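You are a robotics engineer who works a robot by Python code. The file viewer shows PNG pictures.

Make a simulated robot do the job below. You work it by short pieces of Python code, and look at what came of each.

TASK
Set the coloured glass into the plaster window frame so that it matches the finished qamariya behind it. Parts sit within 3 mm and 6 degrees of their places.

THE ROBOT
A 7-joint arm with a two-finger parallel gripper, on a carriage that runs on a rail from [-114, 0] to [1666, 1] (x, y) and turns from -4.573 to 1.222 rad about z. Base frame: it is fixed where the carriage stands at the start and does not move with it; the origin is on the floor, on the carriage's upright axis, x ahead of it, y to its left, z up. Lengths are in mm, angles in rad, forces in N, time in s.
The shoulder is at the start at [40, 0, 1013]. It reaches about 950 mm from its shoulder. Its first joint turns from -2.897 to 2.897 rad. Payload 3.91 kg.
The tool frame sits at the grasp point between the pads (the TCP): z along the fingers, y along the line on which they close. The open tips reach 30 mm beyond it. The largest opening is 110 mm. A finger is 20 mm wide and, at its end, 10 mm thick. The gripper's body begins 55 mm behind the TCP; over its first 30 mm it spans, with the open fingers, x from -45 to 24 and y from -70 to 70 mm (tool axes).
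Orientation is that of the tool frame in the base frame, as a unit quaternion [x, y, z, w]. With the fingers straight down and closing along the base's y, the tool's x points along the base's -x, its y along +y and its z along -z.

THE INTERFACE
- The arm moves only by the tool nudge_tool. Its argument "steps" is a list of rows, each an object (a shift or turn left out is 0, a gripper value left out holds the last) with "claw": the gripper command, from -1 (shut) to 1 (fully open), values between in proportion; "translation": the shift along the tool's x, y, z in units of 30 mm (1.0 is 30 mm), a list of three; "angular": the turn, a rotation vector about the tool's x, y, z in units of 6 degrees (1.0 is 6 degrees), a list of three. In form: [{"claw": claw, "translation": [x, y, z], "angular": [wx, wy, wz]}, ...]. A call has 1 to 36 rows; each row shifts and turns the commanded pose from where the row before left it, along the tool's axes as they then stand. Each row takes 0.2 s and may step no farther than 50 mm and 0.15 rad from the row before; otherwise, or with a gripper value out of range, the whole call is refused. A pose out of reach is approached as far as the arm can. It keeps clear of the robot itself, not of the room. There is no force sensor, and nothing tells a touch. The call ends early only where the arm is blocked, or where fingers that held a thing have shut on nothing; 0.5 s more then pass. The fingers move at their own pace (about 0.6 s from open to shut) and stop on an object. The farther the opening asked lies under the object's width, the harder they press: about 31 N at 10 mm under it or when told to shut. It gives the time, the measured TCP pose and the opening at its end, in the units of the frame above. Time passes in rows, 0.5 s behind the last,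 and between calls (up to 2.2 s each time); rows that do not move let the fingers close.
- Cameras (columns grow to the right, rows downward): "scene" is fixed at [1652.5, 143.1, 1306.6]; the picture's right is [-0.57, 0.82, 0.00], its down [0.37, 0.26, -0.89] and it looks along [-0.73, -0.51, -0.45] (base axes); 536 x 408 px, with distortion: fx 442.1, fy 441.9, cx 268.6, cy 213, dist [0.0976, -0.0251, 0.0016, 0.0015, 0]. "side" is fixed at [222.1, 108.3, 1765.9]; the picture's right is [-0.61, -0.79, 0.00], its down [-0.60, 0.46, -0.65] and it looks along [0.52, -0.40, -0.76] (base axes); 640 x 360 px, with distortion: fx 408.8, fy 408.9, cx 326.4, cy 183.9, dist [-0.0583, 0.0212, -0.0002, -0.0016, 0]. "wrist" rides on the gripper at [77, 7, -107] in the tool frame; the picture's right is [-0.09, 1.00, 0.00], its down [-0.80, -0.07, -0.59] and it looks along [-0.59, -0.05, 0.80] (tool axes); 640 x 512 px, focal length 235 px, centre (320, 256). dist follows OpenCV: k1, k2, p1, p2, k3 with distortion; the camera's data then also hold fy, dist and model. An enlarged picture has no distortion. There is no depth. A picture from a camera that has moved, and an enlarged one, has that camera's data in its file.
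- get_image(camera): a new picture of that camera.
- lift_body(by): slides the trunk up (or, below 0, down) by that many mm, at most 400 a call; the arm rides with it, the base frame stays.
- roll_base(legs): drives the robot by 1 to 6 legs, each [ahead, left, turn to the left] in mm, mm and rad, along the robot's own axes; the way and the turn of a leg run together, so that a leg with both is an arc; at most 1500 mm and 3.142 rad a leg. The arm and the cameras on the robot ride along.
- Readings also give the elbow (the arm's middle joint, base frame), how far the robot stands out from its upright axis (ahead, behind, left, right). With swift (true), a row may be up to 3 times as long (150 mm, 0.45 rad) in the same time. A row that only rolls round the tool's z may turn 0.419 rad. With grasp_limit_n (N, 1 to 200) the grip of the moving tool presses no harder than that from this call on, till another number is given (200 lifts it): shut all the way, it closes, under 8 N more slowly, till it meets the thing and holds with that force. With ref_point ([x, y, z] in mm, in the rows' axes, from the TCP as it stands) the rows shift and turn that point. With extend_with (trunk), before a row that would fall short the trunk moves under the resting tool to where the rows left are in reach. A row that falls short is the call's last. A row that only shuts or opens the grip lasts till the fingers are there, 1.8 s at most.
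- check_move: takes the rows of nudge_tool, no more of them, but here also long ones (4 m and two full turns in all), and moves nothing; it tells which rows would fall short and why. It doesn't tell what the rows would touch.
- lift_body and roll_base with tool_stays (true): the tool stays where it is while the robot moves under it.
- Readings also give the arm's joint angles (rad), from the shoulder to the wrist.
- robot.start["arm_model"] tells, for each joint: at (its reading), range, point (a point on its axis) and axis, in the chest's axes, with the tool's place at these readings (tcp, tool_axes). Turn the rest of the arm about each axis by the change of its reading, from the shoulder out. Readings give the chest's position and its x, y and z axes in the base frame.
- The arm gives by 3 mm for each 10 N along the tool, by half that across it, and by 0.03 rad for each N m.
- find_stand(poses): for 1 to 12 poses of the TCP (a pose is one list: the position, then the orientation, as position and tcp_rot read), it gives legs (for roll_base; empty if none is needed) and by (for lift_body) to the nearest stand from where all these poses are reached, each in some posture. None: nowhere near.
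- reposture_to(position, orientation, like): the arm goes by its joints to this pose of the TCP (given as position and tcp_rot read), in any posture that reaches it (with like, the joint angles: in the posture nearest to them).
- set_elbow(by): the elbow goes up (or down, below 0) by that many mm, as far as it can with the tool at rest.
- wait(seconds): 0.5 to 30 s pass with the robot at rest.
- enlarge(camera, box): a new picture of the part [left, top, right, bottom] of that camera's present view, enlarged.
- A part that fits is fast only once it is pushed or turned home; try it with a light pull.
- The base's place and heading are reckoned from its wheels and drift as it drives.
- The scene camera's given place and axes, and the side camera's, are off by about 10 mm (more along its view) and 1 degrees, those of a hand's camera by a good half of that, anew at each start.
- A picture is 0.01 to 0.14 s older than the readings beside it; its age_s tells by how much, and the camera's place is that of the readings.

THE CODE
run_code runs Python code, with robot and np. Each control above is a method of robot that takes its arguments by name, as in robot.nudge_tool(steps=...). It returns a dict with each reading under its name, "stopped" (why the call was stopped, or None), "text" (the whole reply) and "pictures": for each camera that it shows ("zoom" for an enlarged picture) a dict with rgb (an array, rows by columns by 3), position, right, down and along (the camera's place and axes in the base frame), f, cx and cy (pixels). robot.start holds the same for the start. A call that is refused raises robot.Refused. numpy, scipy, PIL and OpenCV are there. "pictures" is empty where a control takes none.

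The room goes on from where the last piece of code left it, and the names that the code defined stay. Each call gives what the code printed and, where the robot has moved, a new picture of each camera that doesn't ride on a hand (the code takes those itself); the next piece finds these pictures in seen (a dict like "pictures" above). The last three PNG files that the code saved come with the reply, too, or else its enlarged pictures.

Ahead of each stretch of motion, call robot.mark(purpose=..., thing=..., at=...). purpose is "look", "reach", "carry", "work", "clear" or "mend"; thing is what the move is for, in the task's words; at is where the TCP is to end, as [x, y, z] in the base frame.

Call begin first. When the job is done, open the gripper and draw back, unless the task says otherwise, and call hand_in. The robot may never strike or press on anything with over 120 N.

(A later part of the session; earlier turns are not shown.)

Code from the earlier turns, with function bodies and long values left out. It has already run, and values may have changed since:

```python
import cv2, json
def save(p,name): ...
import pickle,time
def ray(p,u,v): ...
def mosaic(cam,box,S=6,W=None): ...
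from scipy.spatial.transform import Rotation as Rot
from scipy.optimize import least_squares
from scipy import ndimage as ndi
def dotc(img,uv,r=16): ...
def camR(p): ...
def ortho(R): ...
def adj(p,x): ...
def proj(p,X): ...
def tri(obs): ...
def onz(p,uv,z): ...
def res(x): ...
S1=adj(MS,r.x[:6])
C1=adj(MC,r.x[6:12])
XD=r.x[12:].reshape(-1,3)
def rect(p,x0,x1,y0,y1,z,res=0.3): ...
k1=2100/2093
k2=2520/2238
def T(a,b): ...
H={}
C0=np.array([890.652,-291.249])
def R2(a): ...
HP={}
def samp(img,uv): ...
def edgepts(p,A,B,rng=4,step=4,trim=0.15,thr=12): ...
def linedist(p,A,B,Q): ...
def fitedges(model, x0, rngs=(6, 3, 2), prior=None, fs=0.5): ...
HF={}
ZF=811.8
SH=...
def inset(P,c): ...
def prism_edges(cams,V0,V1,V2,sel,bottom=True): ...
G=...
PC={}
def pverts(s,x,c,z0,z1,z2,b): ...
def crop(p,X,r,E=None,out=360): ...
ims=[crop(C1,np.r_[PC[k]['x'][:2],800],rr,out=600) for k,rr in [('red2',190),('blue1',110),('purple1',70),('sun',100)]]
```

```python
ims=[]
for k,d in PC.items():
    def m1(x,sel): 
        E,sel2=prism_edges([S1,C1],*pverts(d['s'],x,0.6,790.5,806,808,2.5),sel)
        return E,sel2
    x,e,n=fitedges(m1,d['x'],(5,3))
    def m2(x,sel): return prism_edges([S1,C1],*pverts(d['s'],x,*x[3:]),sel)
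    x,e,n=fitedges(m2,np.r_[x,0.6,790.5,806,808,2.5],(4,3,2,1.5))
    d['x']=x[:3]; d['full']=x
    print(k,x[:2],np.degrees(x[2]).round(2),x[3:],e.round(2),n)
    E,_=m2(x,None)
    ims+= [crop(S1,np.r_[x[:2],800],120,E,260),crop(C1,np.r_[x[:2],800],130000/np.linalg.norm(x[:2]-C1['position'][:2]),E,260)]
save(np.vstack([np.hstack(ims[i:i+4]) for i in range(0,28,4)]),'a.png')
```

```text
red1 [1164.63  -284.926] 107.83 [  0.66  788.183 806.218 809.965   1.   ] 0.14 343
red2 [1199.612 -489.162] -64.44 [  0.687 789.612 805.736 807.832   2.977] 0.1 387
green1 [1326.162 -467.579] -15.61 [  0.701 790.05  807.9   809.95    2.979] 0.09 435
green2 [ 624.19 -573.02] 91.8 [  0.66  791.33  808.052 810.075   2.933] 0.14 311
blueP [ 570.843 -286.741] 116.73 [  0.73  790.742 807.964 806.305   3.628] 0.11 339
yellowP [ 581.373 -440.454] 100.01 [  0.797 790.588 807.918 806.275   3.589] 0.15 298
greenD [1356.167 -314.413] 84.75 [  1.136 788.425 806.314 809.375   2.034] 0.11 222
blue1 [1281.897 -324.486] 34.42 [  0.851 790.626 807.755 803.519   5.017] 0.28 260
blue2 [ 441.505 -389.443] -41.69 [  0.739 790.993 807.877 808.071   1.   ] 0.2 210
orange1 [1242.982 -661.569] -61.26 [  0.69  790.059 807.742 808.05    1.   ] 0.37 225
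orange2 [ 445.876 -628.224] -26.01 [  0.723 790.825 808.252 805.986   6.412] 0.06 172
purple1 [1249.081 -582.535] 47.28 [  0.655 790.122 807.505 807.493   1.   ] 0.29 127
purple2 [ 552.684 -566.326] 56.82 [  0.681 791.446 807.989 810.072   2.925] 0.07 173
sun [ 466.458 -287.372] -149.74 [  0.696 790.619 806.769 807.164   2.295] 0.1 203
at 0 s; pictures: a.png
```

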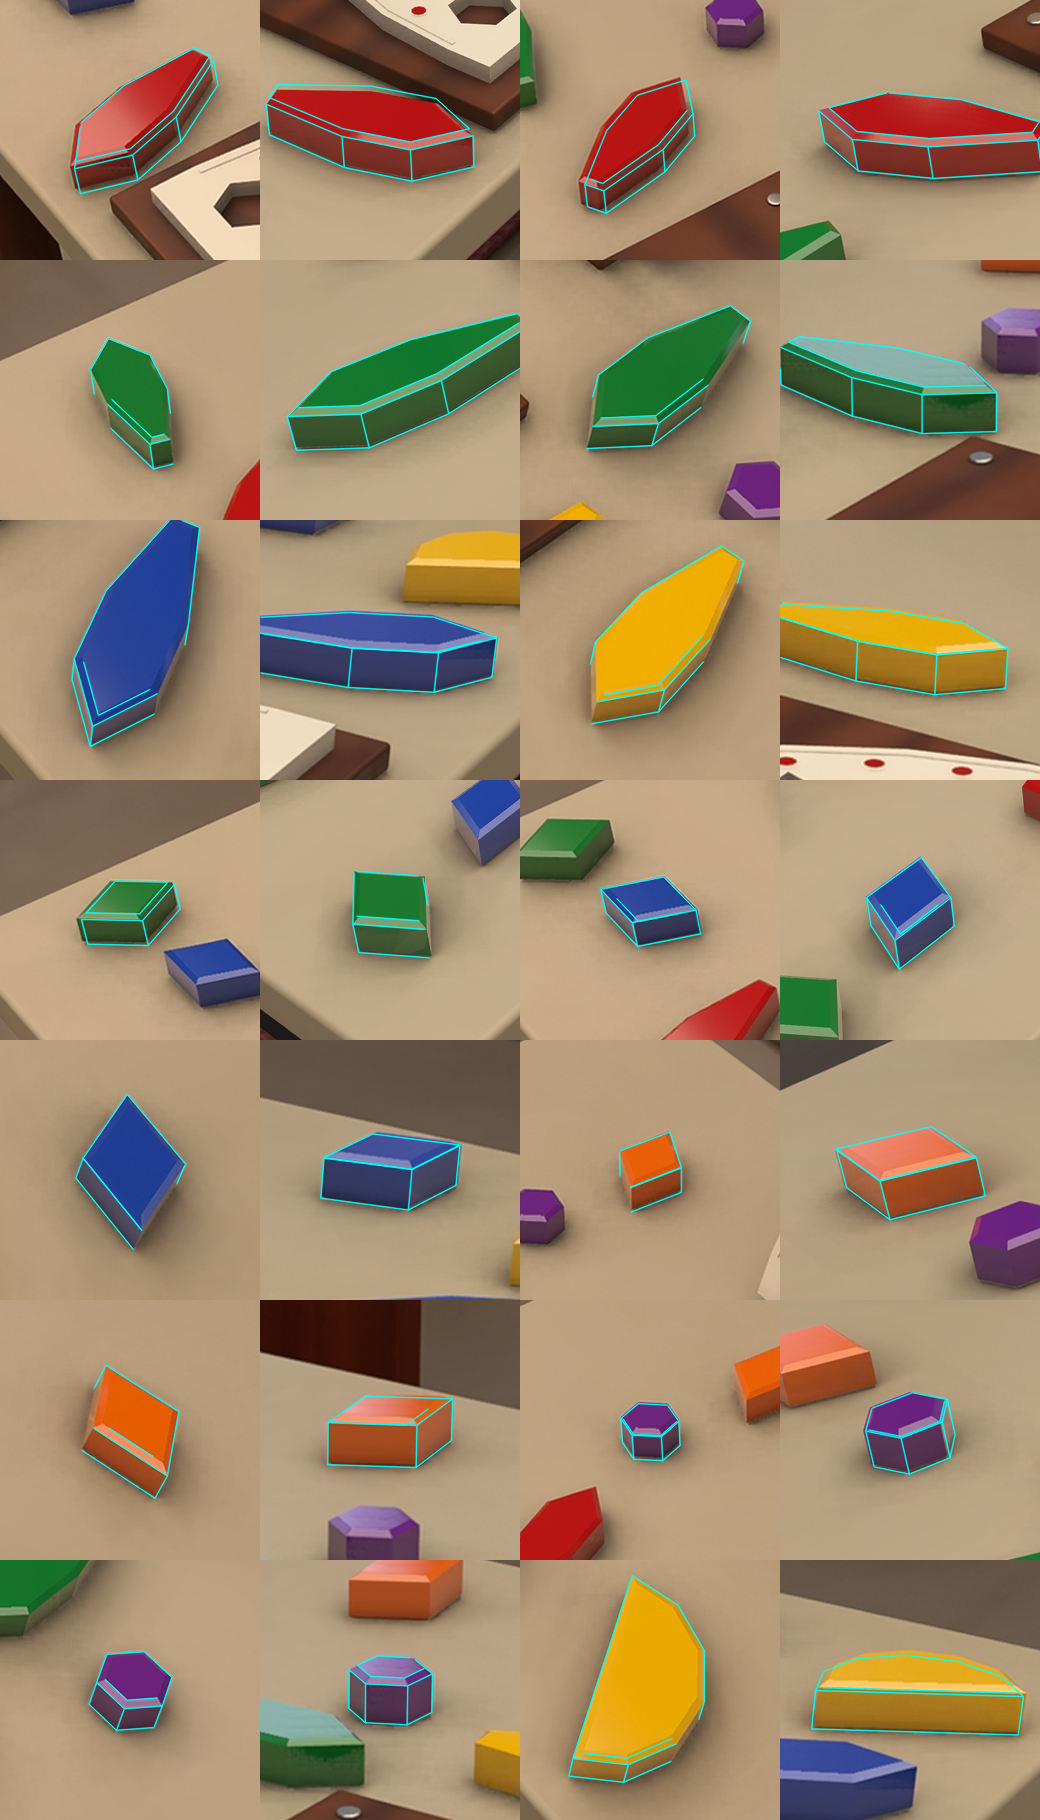

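```python
def pv(s,x,z0): return pverts(s,x,0.7,z0,z0+17.95,z0+20,2.95)
for k,d in PC.items():
    def m1(x,sel): return prism_edges([S1,C1],*pv(d['s'],x,790),sel)
    best=None
    for dx,dy in [(0,0),(0,2),(-1.5,2),(1.5,2),(0,3.5)]:
        x,e,n=fitedges(m1,d['x']+[dx,dy,0],(4,2.5,1.5))
        if best is None or n>best[2]: best=(x,e,n)
    def m2(x,sel): return prism_edges([S1,C1],*pv(d['s'],x,x[3]),sel,bottom=False)
    x,e,n=fitedges(m2,np.r_[best[0],790],(2,1.5))
    d['x']=x[:3]
    print(k,x[:2],np.degrees(x[2]).round(2),x[3:],e.round(2),n)
HO={}
for k,P in HF.items():
    s={'p':'p','d':'d'}.get(k[0], 's' if k=='half' else 'h')
    c=P.mean(0)-C0; a=np.arctan2(c[1],c[0]) if s!='h' else 0
    x0=np.r_[P.mean(0)-R2(a)@SH[s].mean(0),a]
    def model(x,sel):
        V=np.c_[SH[s]@R2(x[2]).T+x[:2],np.full(len(P),ZF)]
        return [(c,V[i],V[(i+1)%len(V)]) for c in (S1,C1) for i in range(len(V))],None
    x,e,n=fitedges(model,x0,(3,2)); HO[k]=dict(s=s,x=x); print(k,x[:2],np.degrees(x[2]).round(2),e.round(2))
pickle.dump((PC,HO,SH,XD),open('geo.pkl','wb'))
```

```text
red1 [1166.155 -283.47 ] 107.87 [789.894] 0.12 365
red2 [1201.467 -486.603] -64.62 [789.905] 0.13 372
green1 [1326.172 -467.562] -15.62 [789.97] 0.09 336
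green2 [ 624.195 -573.016] 91.95 [790.09] 0.13 241
blueP [ 570.814 -286.721] 116.78 [789.998] 0.07 303
yellowP [ 581.32  -440.555] 99.84 [789.96] 0.11 258
greenD [1356.571 -312.789] 84.78 [790.058] 0.1 212
blue1 [1281.754 -325.038] 34.96 [789.981] 0.09 260
blue2 [ 441.407 -389.248] -41.9 [790.197] 0.09 157
orange1 [1243.312 -661.61 ] -59.96 [790.029] 0.07 192
orange2 [ 445.9   -628.211] -25.99 [790.338] 0.07 156
purple1 [1249.747 -583.012] 47.19 [789.952] 0.12 156
purple2 [ 552.669 -566.308] 56.77 [790.054] 0.07 144
sun [ 466.101 -286.765] -149.73 [790.127] 0.12 226
hexA [1071.974 -300.23 ] -0.16 0.1
hexB [ 709.243 -299.086] -0.14 0.07
d1 [1025.104 -389.913] -36.12 0.06
d2 [ 941.585 -450.07 ] -71.98 0.07
d3 [ 838.621 -449.852] -108.26 0.06
d4 [ 755.464 -389.13 ] -144.24 0.08
p1 [1004.399 -329.024] -18.16 0.09
p2 [ 960.65 -388.68] -54.11 0.06
p3 [ 890.218 -411.315] -90.2 0.05
p4 [ 819.961 -388.309] -126.23 0.09
p5 [ 776.634 -328.307] -162.28 0.09
half [ 890.553 -311.217] -90.14 0.11
at 0 s; pictures: none, as the robot has not moved
```

```python
W0=mosaic('wrist',[100,150,560,360],S=4)
save(W0,'w0.png'); print(W0['last'],W0['f'],W0['position'],camR(W0))
z=robot.enlarge(camera='side',box=[520,240,640,360]);
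```

```text
{'f': 940.5, 'cx': -320.0, 'cy': 96.0} 940.4 [  70.3 -404.9 1166.9] [[ 0.088  0.8    0.594]
 [ 0.996 -0.072 -0.052]
 [ 0.001  0.596 -0.803]]
at 0 s; pictures: w0.png
```

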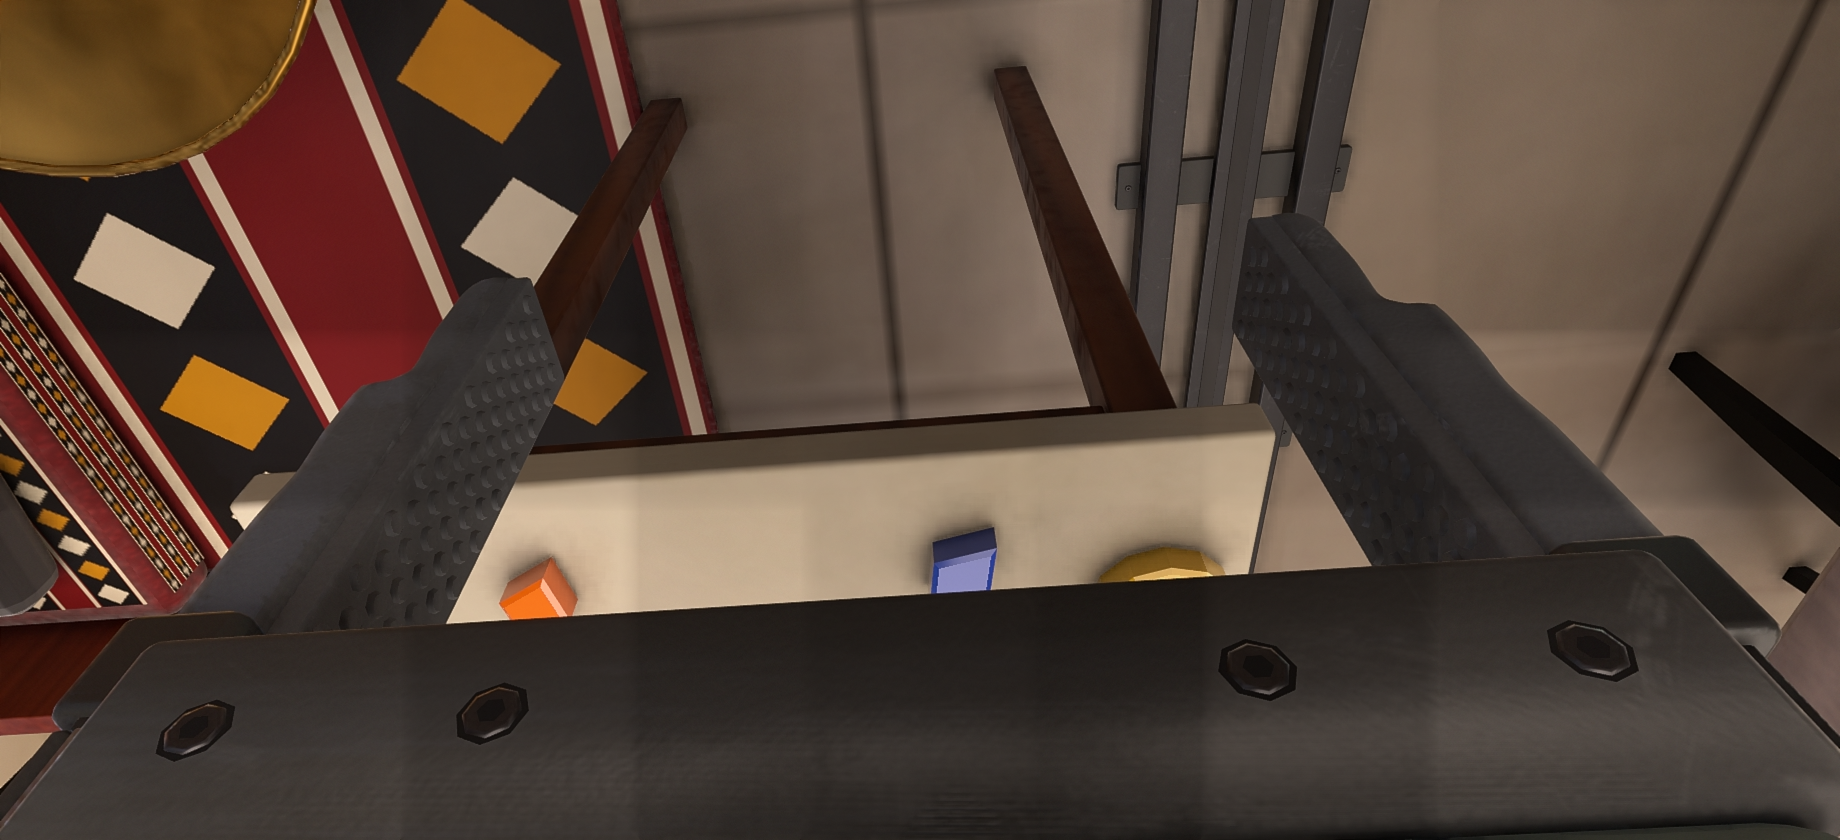

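```python
for uv in [(1255,1757),(48,376),(771,57)]: print(onz(S1,np.array(uv)*k1,790))
for uv in [(312,608),(850,1206),(714,404)]: print('board',onz(S1,np.array(uv)*k1,801))
def Rtool(psi):
    a=np.radians(psi); x=np.array([np.cos(a),np.sin(a),0]); z=np.array([0,0,-1.]); return np.stack([x,np.cross(z,x),z],1)
def pose7(xy,z,psi): return [float(xy[0]),float(xy[1]),float(z)]+Rot.from_matrix(Rtool(psi)).as_quat().tolist()
L=[('sun',120.3,'half',179.9),('blueP',116.8,'p3',269.8),('orange2',188.6,'d3',106.3),('green2',92,'p4',233.8),('purple2',176.8,'hexB',179.9),('blue2',172.7,'d4',70.4)]
ps=[]
for a,p,b,q in L: ps+=[pose7(PC[a]['x'],831,p),pose7(HO[b]['x'],843,q)]
print(robot.find_stand(poses=ps)['text'])
z=robot.enlarge(camera='scene',box=[330,0,536,408])
```

```text
[ 372.302 -227.531  790.   ]
[1406.591 -229.038  790.   ]
[1404.742 -779.473  790.   ]
board [1127.099 -251.319  801.   ]
board [ 654.182 -251.226  801.   ]
board [1126.361 -524.646  801.   ]
legs: [[449.5, 0.2, 0.0]]
by: 0.0
at 0 s; pictures: scene, side, 081_zoom.png
```

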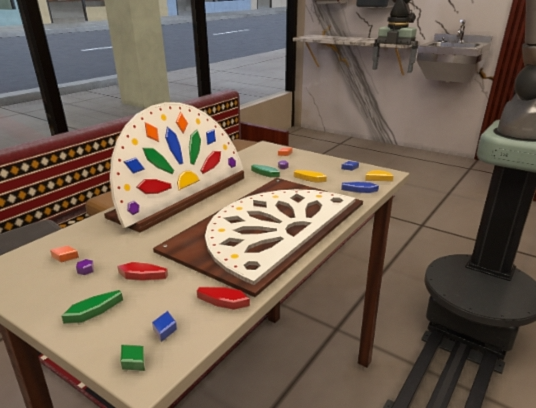

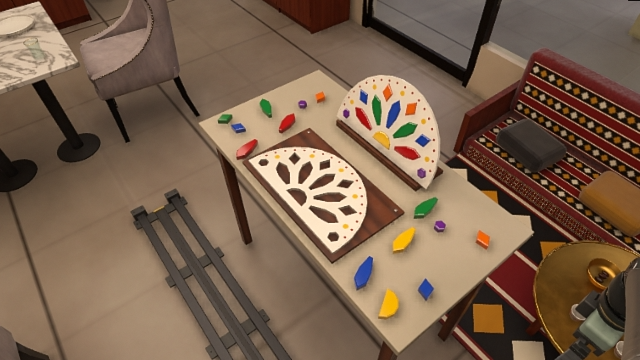

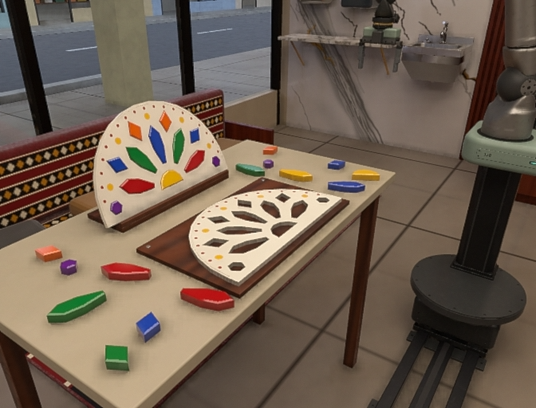

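```python
def rows_from(p0,R0,poses,claws=None):
    rows=[];p=np.array(p0,float);R=R0
    for i,(q,Q) in enumerate(poses):
        r={'translation':(R.T@(q-p)/30).tolist(),'angular':(np.degrees(Rot.from_matrix(R.T@Q).as_rotvec())/6).tolist()}
        if claws is not None and claws[i] is not None: r['claw']=float(claws[i])
        rows.append(r);p=q;R=Q
    return rows
st=robot.start
def test(L,dx,dz):
    ps=[]
    for a,p,b,q in L:
        ps+=[(np.r_[PC[a]['x'][:2],875]-[dx,0,dz],Rtool(p)),(np.r_[PC[a]['x'][:2],831]-[dx,0,dz],Rtool(p)),(np.r_[HO[b]['x'][:2],875]-[dx,0,dz],Rtool(q)),(np.r_[HO[b]['x'][:2],843]-[dx,0,dz],Rtool(q))]
    r=robot.check_move(steps=rows_from(st['position'],Rot.from_quat(st['tcp_rot']).as_matrix(),ps)); print(r['text']); return r
r=test(L[:4],600,-100); print(r.keys()); test(L[4:],600,-100)
Rr=[('red1',107.9,'p5',197.7),('red2',115.4,'p1',161.8),('green1',164.4,'p2',125.9),('orange1',154.6,'d2',142.6),('blue1',180.4,'d1',109.3),('purple1',107.2,'hexA',119.9)]
test(Rr[:4],1050,-100);test(Rr[4:],1050,-100);
```

```text
every row is in reach
dict_keys(['stopped', 'text', 'every row is in reach', 'pictures'])
every row is in reach
every row is in reach
every row is in reach
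at 0 s; pictures: scene, side
```

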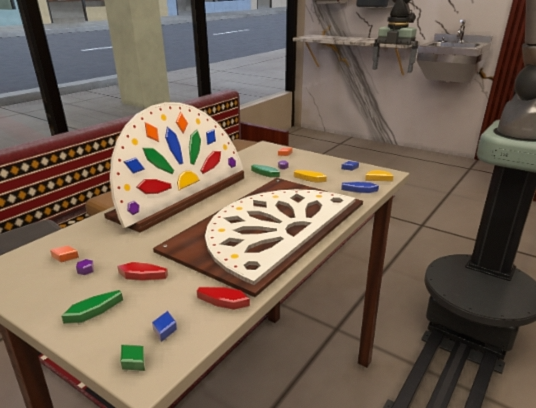

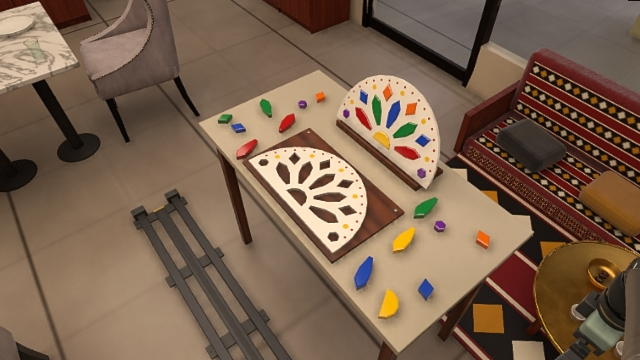

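```python
LOG=[]
robot.mark(purpose='reach',thing='yellow half-disc glass',at=[466,-287,831])
r=robot.roll_base(legs=[[600,0,0]]); print(r['text']); LOG.append(r)
WA=mosaic('wrist',[160,60,500,310],S=4); WA['r']=r
r=robot.lift_body(by=-100); print(r['text']); LOG.append(r)
WB=mosaic('wrist',[100,30,520,310],S=4); WB['r']=r
save(WA,'a.png');save(WB,'b.png')
```

```text
clock: 3.2
position: [740.4, -412.1, 1059.5]
tcp_rot: [0.001, 1.0, 0.0, 0.0]
gripper_width: 109.6
joint angles: [0.867, 0.14, -0.494, 1.892, 0.072, 1.127, -1.389]
elbow: [676.6, -74.8, 1381.7]
trunk travel left (down, up): [-458.0, 132.0]
robot x, y, heading: [596.6, 1.4, -0.003]
stands out: [1282.0, 918.0, 232.0, 482.0]
chest position: [594.6, 0.7, 1013.5]
chest axes: [[1.0, -0.0015, -0.0006], [0.0015, 1.0, 0.0], [0.0006, 0.0, 1.0]]
clock: 5.0
position: [740.8, -411.9, 959.7]
tcp_rot: [0.001, 1.0, 0.0, 0.001]
gripper_width: 109.6
joint angles: [0.862, 0.14, -0.499, 1.892, 0.073, 1.127, -1.389]
elbow: [676.2, -74.7, 1285.1]
trunk travel left (down, up): [-358.0, 232.0]
robot x, y, heading: [591.7, 1.1, -0.002]
stands out: [1283.0, 918.0, 232.0, 482.0]
chest position: [593.5, 1.4, 914.5]
chest axes: [[1.0, -0.0015, 0.0], [0.0015, 1.0, 0.0], [0.0, 0.0, 1.0]]
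at 5 s; pictures: scene, side, a.png, b.png
```

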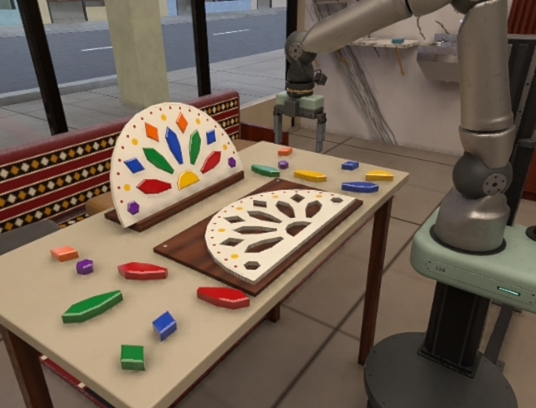

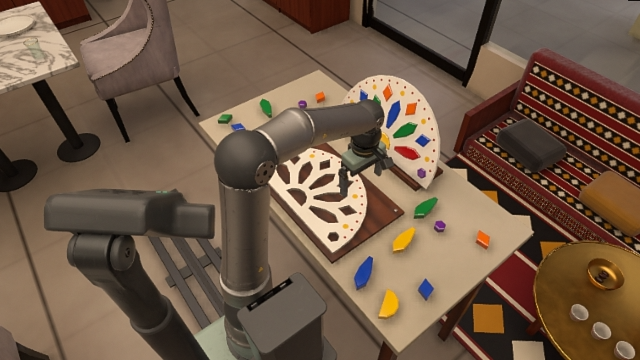

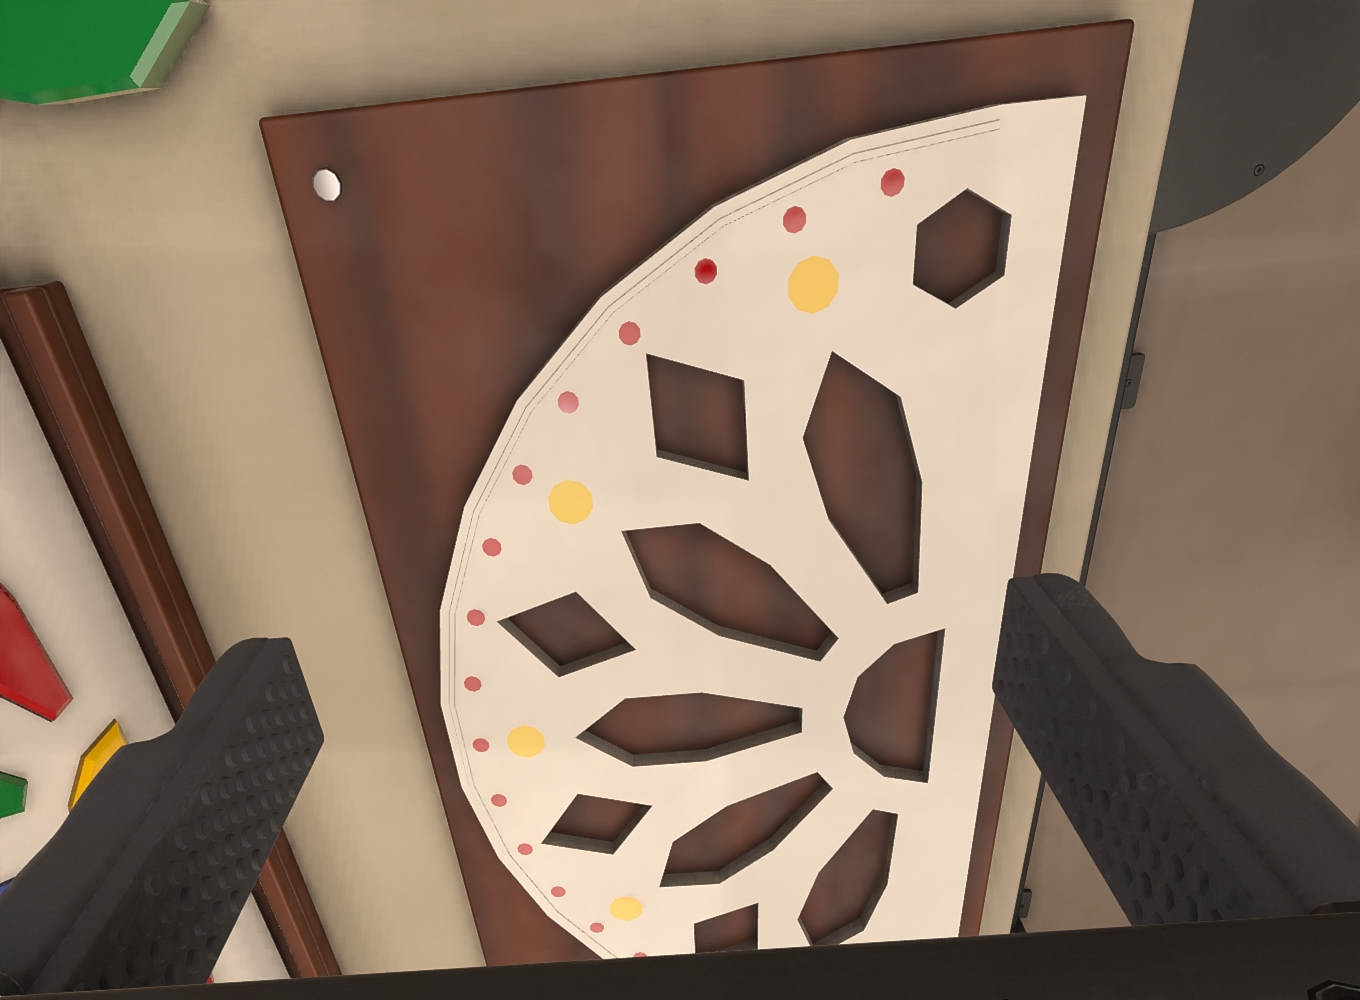

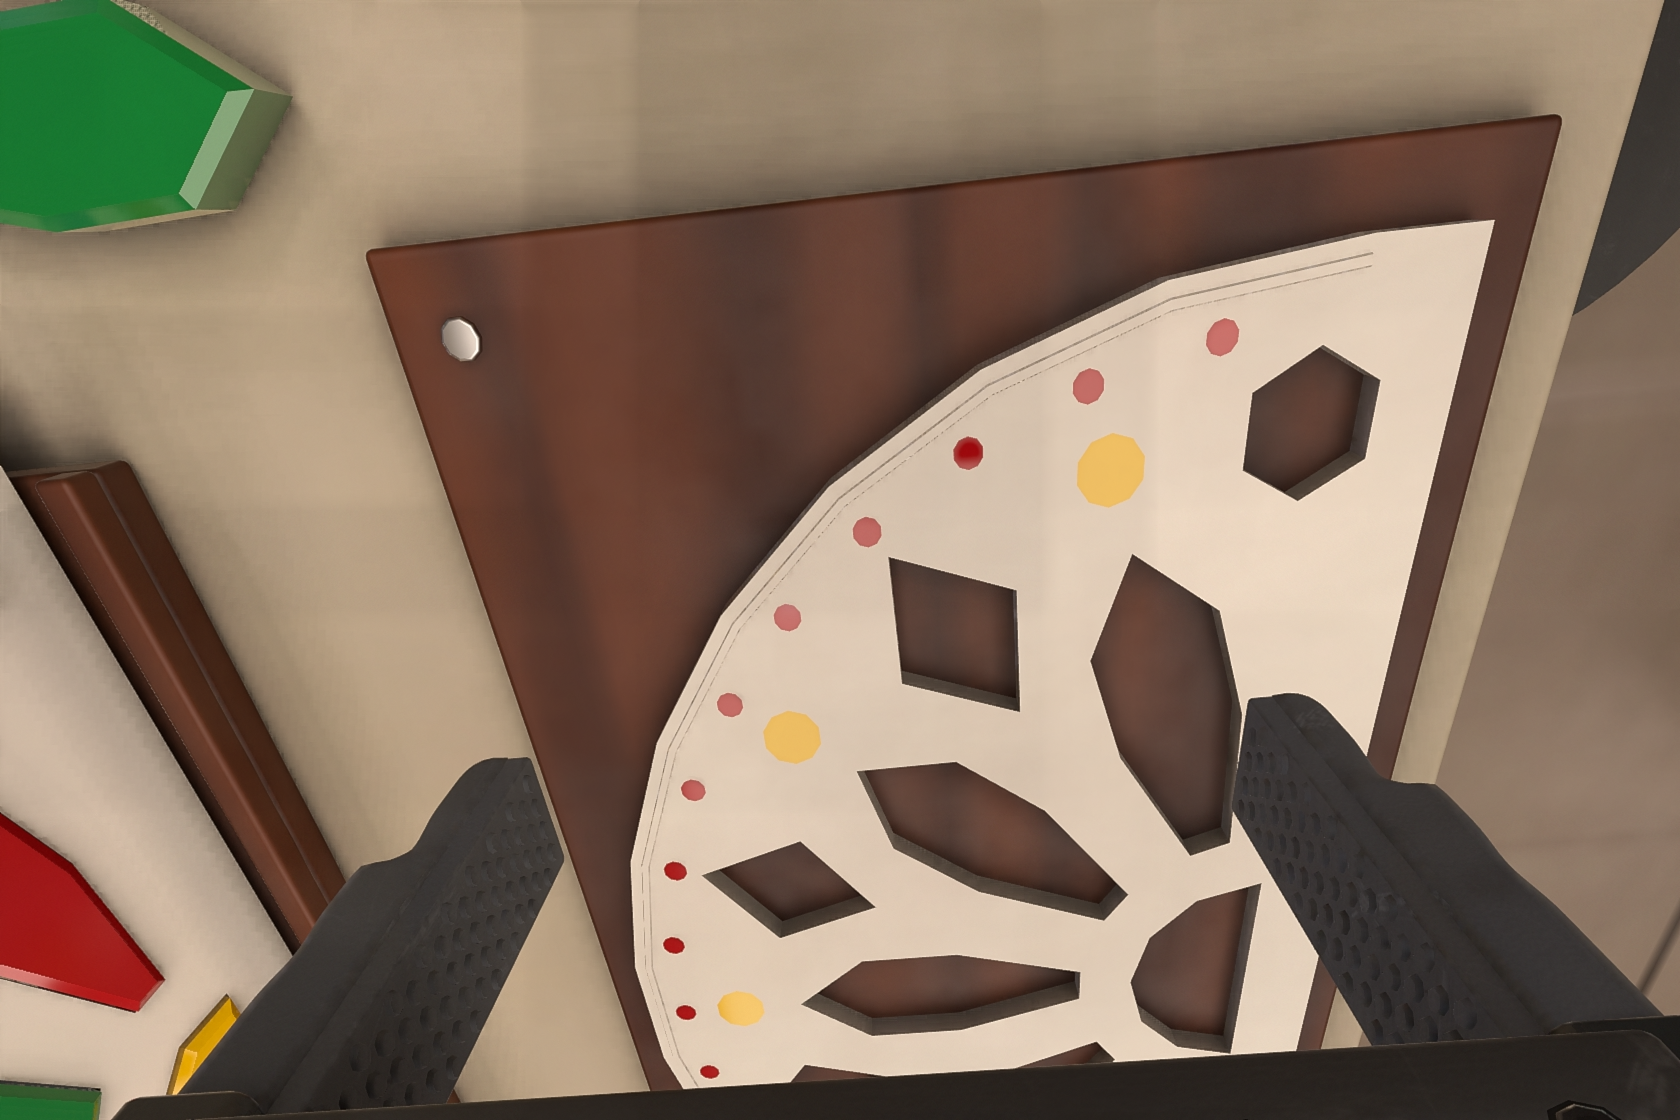

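```python
def holeV(k,z=None):
    h=HO[k];P=SH[h['s']]; return np.c_[P@R2(h['x'][2]).T+h['x'][:2],np.full(len(P),ZF if z is None else z)]
def locate_edges(W,edges,rngs=(8,4,2)):
    def model(x,sel):
        c=adj(W,x); return [(c,A,B) for A,B in edges],None
    x,e,n=fitedges(model,np.zeros(6),rngs,prior=lambda x:np.r_[x[:3]/20,x[3:]/0.1])
    return adj(W,x),e,n
def inview(W,X,m=5):
    uv=proj(W,X);h,w=W['rgb'].shape[:2]
    return (uv[...,0]>m)&(uv[...,0]<w-m)&(uv[...,1]>m)&(uv[...,1]<h-m)&((X-W['position'])@W['along']>20)
def hole_edges(W,keys):
    E=[]
    for k in keys:
        V=holeV(k)
        E+=[(V[i],V[(i+1)%len(V)]) for i in range(len(V)) if inview(W,V[i]) and inview(W,V[(i+1)%len(V)])]
    return E
WV=[]
for W,uv in [(WA,[(892,182),(794,219),(706,271),(629,333),(568,402),(522,474),(492,547),(476,617),(473,683),(481,745),(499,800),(525,849),(558,891),(597,927)]),
             (WB,[(1222,337),(1088,386),(968,453),(867,532),(787,617),(730,705),(693,790),(675,871),(674,945),(686,1012),(709,1072)])]:
    uv=np.array([dotc(W['rgb'],p,28) for p in uv]);X=XD[18::-1][:len(uv)]
    q=least_squares(lambda x:(proj(adj(W,x),X)-uv).ravel(),np.zeros(6)); print(q.x,np.abs(q.fun).max())
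    c=adj(W,q.x)
    c,e,n=locate_edges(c,hole_edges(c,['hexB','d4','d3','p5','p4','p3','half']),(3,2))
    print(c['position'],c['position']-W['position'],np.degrees(Rot.from_matrix(camR(c)@ortho(camR(W)).T).as_rotvec()),e,n)
    Rt=Rot.from_quat(W['r']['tcp_rot']).as_matrix()
    print(' cam in tool',Rt.T@(W['position']-W['r']['position']),'\n',Rt.T@camR(W))
    WV.append(c)
def zoomat(cam,X,S=6):
    B={'side':S1,'scene':C1}[cam]; p0=robot.start['pictures'][cam]
    c=(np.asarray(X,float)-B['position'])@camR(B)
    uv=cv2.projectPoints(c[None],np.zeros(3),np.zeros(3),np.array([[p0['f'],0,p0['cx']],[0,p0['fy'],p0['cy']],[0,0,1]]),p0['dist'])[0].ravel()
    h,w=p0['rgb'].shape[:2]
    l=float(np.clip(uv[0]-w/S/2,0,w-w/S));t=float(np.clip(uv[1]-h/S/2,0,h-h/S))
    z=dict(robot.enlarge(camera=cam,box=[l,t,l+w/S,t+h/S])['pictures']['zoom'])
    for k in ['position','right','down','along']: z[k]=B[k]
    return z
za=zoomat('scene',[741,-412,950]);zb=zoomat('side',[741,-412,950])
def up(p,s=2): return cv2.resize(p['rgb'] if isinstance(p,dict) else p,None,fx=s,fy=s,interpolation=cv2.INTER_CUBIC)
save(up(za,2),'a.png');save(up(zb,2),'b.png')
```

```text
[-7.519  1.275  3.245  0.002  0.001 -0.004] 0.5634774755329204
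[ 657.245 -401.385 1169.979] [-7.855  2.615  3.179] [-0.102  0.043 -0.285] 0.09562864457580313 765
 cam in tool [  75.316    7.949 -107.3  ] 
 [[-0.087 -0.802 -0.591]
 [ 0.996 -0.071 -0.051]
 [-0.001 -0.593  0.805]]
[-7.355  3.446  5.008  0.002  0.004 -0.002] 0.3165629463393316
[ 656.362 -401.388 1071.797] [-7.738  3.712  4.897] [ 0.062  0.162 -0.19 ] 0.10986016439774234 919
 cam in tool [  76.499    6.647 -107.353] 
 [[-0.089 -0.802 -0.591]
 [ 0.996 -0.07  -0.055]
 [ 0.002 -0.594  0.805]]
at 5 s; pictures: a.png, b.png
```

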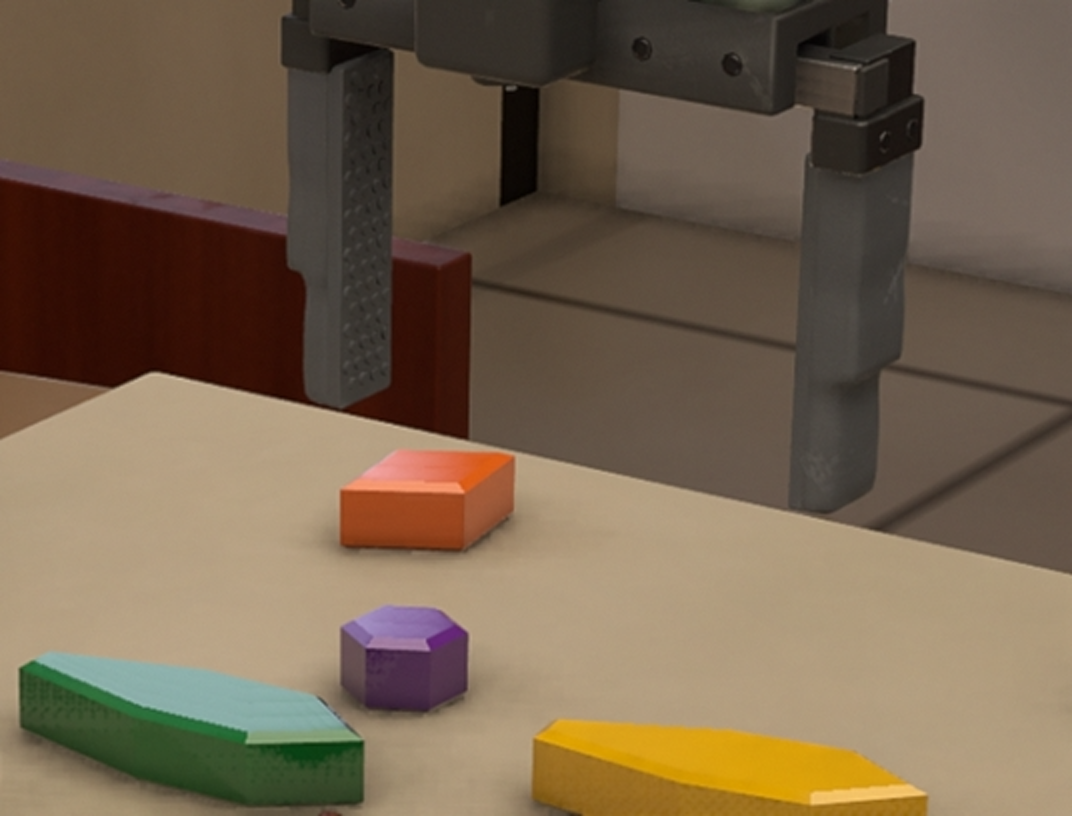

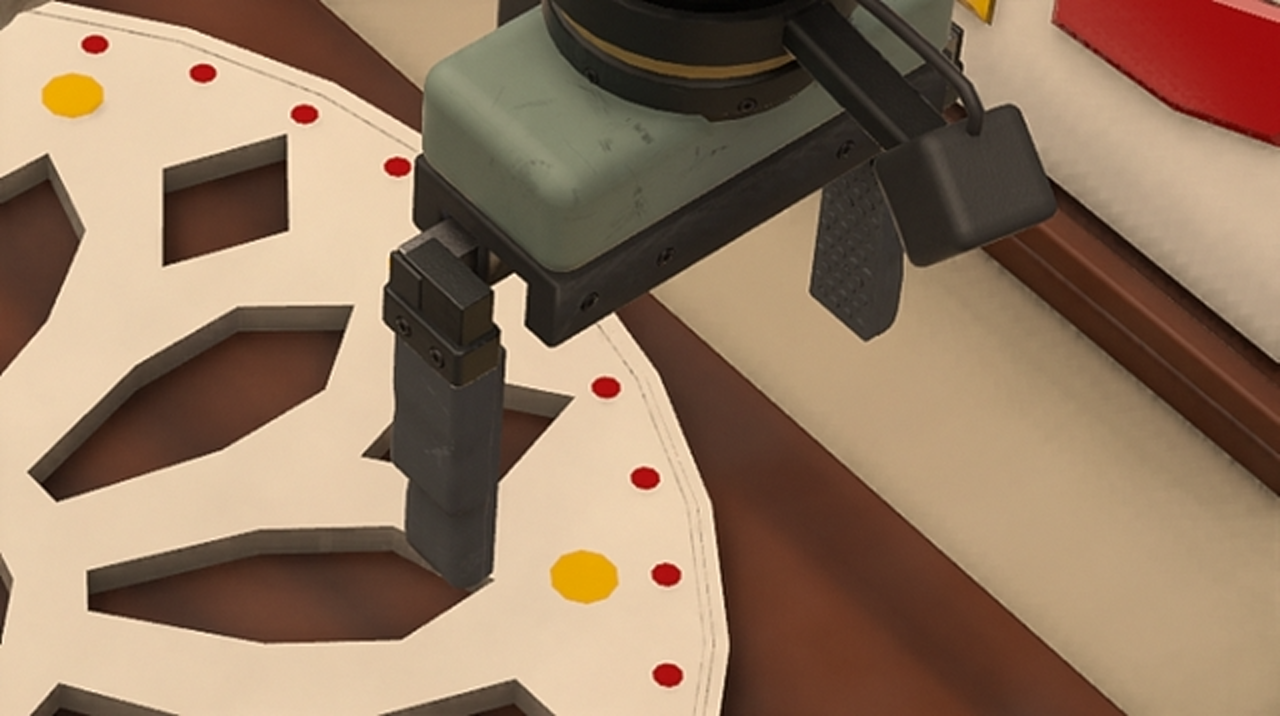

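```python
WC=mosaic('wrist',[0,0,640,340],S=3); WC['r']=r
for k in ['position','right','down','along']: WC[k]=WV[1][k]
im=WC['rgb'].copy()
for i,(u,v) in enumerate(proj(WC,XD)):
    if 0<u<1920 and 0<v<1020: cv2.drawMarker(im,(int(u),int(v)),(0,255,255),cv2.MARKER_CROSS,10); cv2.putText(im,str(i),(int(u)+10,int(v)),0,0.5,(0,0,255))
save(im,'a.png')
```

```text
at 5 s; pictures: a.png
```

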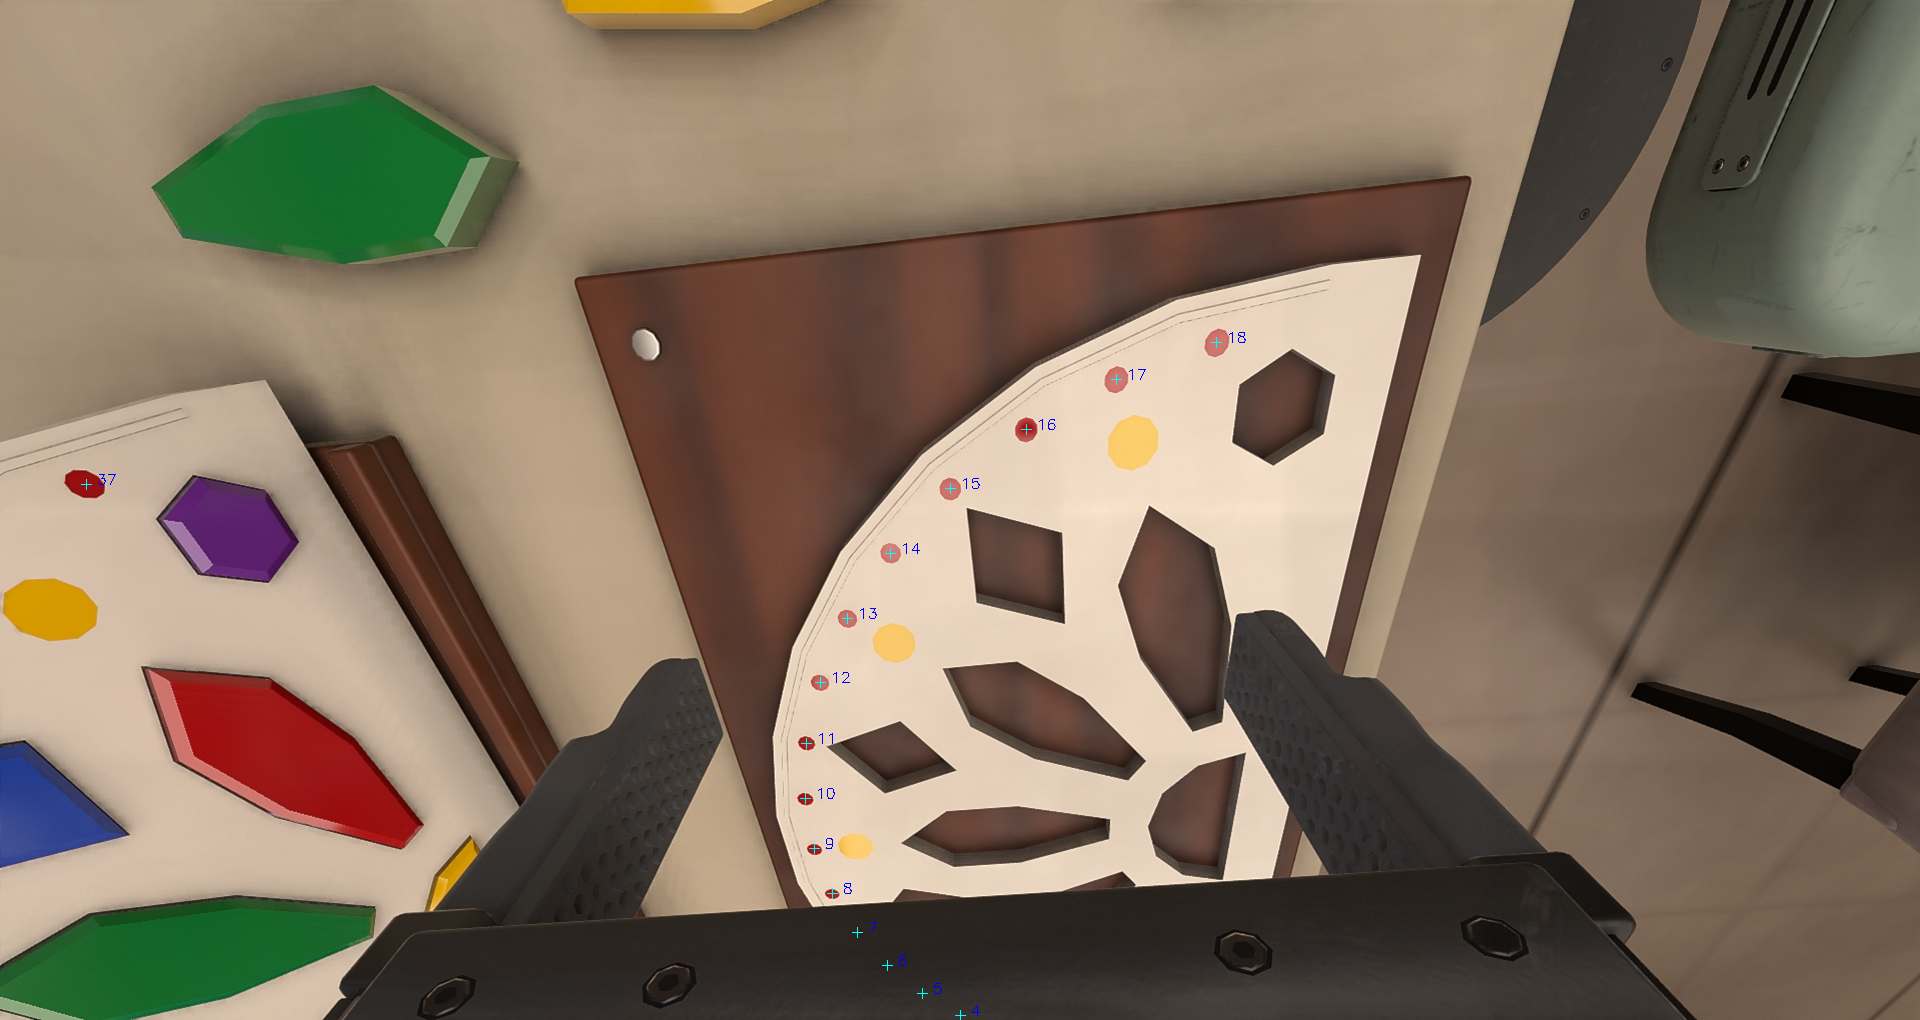

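```python
WCv,e,n=locate_edges(WC,hole_edges(WC,['hexB','d4','d3','p5','p4','p3','half']),(3,2));print(WCv['position'],e,n)
idx=list(range(9,19))+[37]
uv=np.array([dotc(WC['rgb'],p,28) for p in proj(WC,XD[idx])])
def ff(x):
    c=adj(WCv,x);c['f']=c['f']*(1+x[6]);return (proj(c,XD[idx])-uv).ravel()
q=least_squares(ff,np.zeros(7));print(q.x,np.abs(q.fun).max())
W=WV[1]
A=[(W,(528,757)),(zb,(866/2,341/2)),(za,(391/2,385/2))]
B=[(W,(564,858)),(zb,(809/2,292/2)),(za,(341/2,408/2))]
Cc=[(W,(1233,807)),(za,(790/2,508/2))]
for o in (A,B,Cc):
    X=tri(o);print(X,[np.round(proj(p,X)-u,1) for p,u in o])
D=[(W,(1250,698))]
def ff(x):
    R=Rot.from_rotvec(x[3:6]).as_matrix()@Rtool(180);o=[]
    for ob,P in zip((A,B,Cc,D),[(x[6],-x[7],30),(-x[6],-x[7],30),(-x[6],x[7],30),(x[6],x[7],30)]):
        X=x[:3]+R@P
        for p,u in ob:o+=list((proj(p,X)-u)*np.linalg.norm(X-p['position'])/p['f'])
    return np.r_[o,x[3:6]*50]
q=least_squares(ff,[740,-412,960,0,0,0,10,55]);print(q.x,q.fun)
TV=q.x[:3];RV=Rot.from_rotvec(q.x[3:6]).as_matrix()@Rtool(180)
print(RV.T@(W['position']-TV)); print(RV.T@camR(W))
```

```text
[ 656.344 -401.427 1071.798] 0.08819389688517515 696
[ 0.162 -0.396  0.235  0.002  0.001  0.001  0.001] 0.16561929671411235
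[ 719.46  -462.673  939.68 ] [array([ 1.1, -1. ]), array([-0.2,  0.2]), array([-0.6, -0.5])]
[ 738.652 -462.751  939.651] [array([ 0.5, -0.2]), array([-0.1,  0.2]), array([-0.3, -0.3])]
[ 739.21  -351.827  939.448] [array([ 0.1, -0. ]), array([-0., -0.])]
[ 729.378 -407.229  969.582   -0.001    0.001   -0.005    9.565   55.467] [ 0.202 -0.126 -0.125  0.079 -0.33  -0.177  0.059 -0.034 -0.01   0.107 -0.167 -0.115  0.017  0.018 -0.018 -0.069  0.001 -0.121 -0.058  0.031 -0.245]
[  73.107    5.364 -102.177]
[[-0.089 -0.802 -0.591]
 [ 0.996 -0.072 -0.053]
 [ 0.    -0.593  0.805]]
at 5 s; pictures: none, as the robot has not moved
```

```python
HEp=RV.T@(W['position']-TV); HER=RV.T@camR(W)
OFF=TV-np.array(LOG[-1]['position'])
cur={'p':TV.copy(),'R':RV.copy(),'w':110.}
def psi_of(R): return np.degrees(np.arctan2(R[1,0],R[0,0]))
def claw(w): return float(np.clip(w/55-1,-1,1))
def ss(t): t=np.clip(t,0,1); return t*t*(3-2*t)
def plan(p1,R1,zc=None,up0=0,dn=0,w=None,vmax=44,wmax=8.0,wspan=(0.15,0.85)):
    # rounded path: rises straight by up0, travels at height zc, comes down straight by dn
    p0,R0=cur['p'],cur['R']; p1=np.array(p1,float); ez=np.array([0,0,1.])
    a=p0+up0*ez;b=p1+dn*ez
    t=np.linspace(0,1,60)[:,None]
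    qb=lambda A,B,C:(1-t)**2*A+2*t*(1-t)*B+t*t*C
    ln=lambda A,B:A+(B-A)*t
    if zc is None: mid=qb(a,np.r_[b[:2]+(a-b)[:2]*0.1,b[2]+0.45*(a[2]-b[2])],b)
    else:
        A=np.r_[a[:2],zc];B=np.r_[b[:2],zc];Lh=np.linalg.norm(B-A);d=(B-A)/Lh;k=min(70,Lh/2)
        mid=np.vstack([qb(a,A,A+k*d),ln(A+k*d,B-k*d),qb(B-k*d,B,b)])
    sm=np.r_[0,np.cumsum(np.linalg.norm(np.diff(mid,axis=0),axis=1))];sm/=sm[-1]
    P=np.vstack([ln(p0,a),mid,ln(b,p1)]);F=np.r_[np.zeros(60),sm,np.ones(60)]
    rv=Rot.from_matrix(R0.T@R1).as_rotvec();ang=np.degrees(np.linalg.norm(rv))
    ds=np.linalg.norm(np.diff(P,axis=0),axis=1);s=np.r_[0,np.cumsum(ds)];smid=(s[1:]+s[:-1])/2
    v=np.minimum(vmax,np.sqrt(2*11*np.minimum(smid,s[-1]-smid)+9))
    dt=np.maximum(ds/v,np.diff(F)*ang/wmax)+1e-9;Tt=np.r_[0,np.cumsum(dt)]
    n=int(np.ceil(Tt[-1]));ti=np.linspace(0,Tt[-1],n+1)[1:]
    Pi=np.stack([np.interp(ti,Tt,P[:,i]) for i in range(3)],1);Fi=np.interp(ti,Tt,F)
    poses=[(p,R0@Rot.from_rotvec(rv*f).as_matrix()) for p,f in zip(Pi,Fi)]
    cl=None if w is None else [claw(cur['w']+(w-cur['w'])*np.clip((f-wspan[0])/(wspan[1]-wspan[0]),0,1)) for f in Fi]
    if w is not None:   # change the opening in steps of 6 mm or more
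        m=max(1,int(abs(w-cur['w'])//8))
        cl=[claw(cur['w']+(w-cur['w'])*np.ceil(m*np.clip((f-wspan[0])/(wspan[1]-wspan[0]),0,1))/m) for f in Fi]
    return poses,cl
def run(poses,cl=None,check=True,**kw):
    rows=rows_from(cur['p'],cur['R'],poses,cl)
    if check:
        c=robot.check_move(steps=rows)
        if 'every row is in reach' not in c['text']: raise RuntimeError(c['text'])
    r=robot.nudge_tool(steps=rows,**kw)
    cur['p'],cur['R']=poses[-1][0].copy(),poses[-1][1].copy()
    if cl is not None:
        c=[c for c in cl if c is not None]
        if c: cur['w']=(c[-1]+1)*55
    r.pop('pictures',None); r['want']=(cur['p'].copy(),cur['R'].copy()); r['rows']=rows; LOG.append(r)
    Rm=Rot.from_quat(r['tcp_rot']).as_matrix()
    print(len(rows),'rows; stopped',r['stopped'],'t',r['clock'],'pos',r['position'],'read-want',(np.array(r['position'])+OFF-cur['p']).round(1),np.degrees(Rot.from_matrix(Rm@cur['R'].T).as_rotvec()).round(2),'w',r['gripper_width'],'q',r['joint angles'],'chest',r['chest position'])
    return r
def gripxy(k):
    d=PC[k]; o={'p':[-3,0],'s':[0.4,0]}.get(d['s'],[0,0]); return d['x'][:2]+R2(d['x'][2])@o
ZG=790+30+10.8
g=gripxy('sun');psi=np.degrees(PC['sun']['x'][2])+270
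robot.mark(purpose='reach',thing='yellow half-disc glass',at=(np.r_[g,ZG]-OFF).round(1).tolist())
run(*plan(np.r_[g,855],Rtool(psi),dn=5,w=56))
Wn=mosaic('wrist',[0,0,640,320],S=3); save(Wn,'a.png')
```

```text
11 rows; stopped None t 7.7 pos [475.6, -290.9, 844.3] read-want [-1.6  0.7 -0.8] [0.01 0.26 0.39] w 56.0 q [1.215, 0.098, -0.881, 2.34, 0.106, 0.74, -1.136] chest [593.5, 1.4, 914.5]
at 8 s; pictures: scene, side, a.png
```

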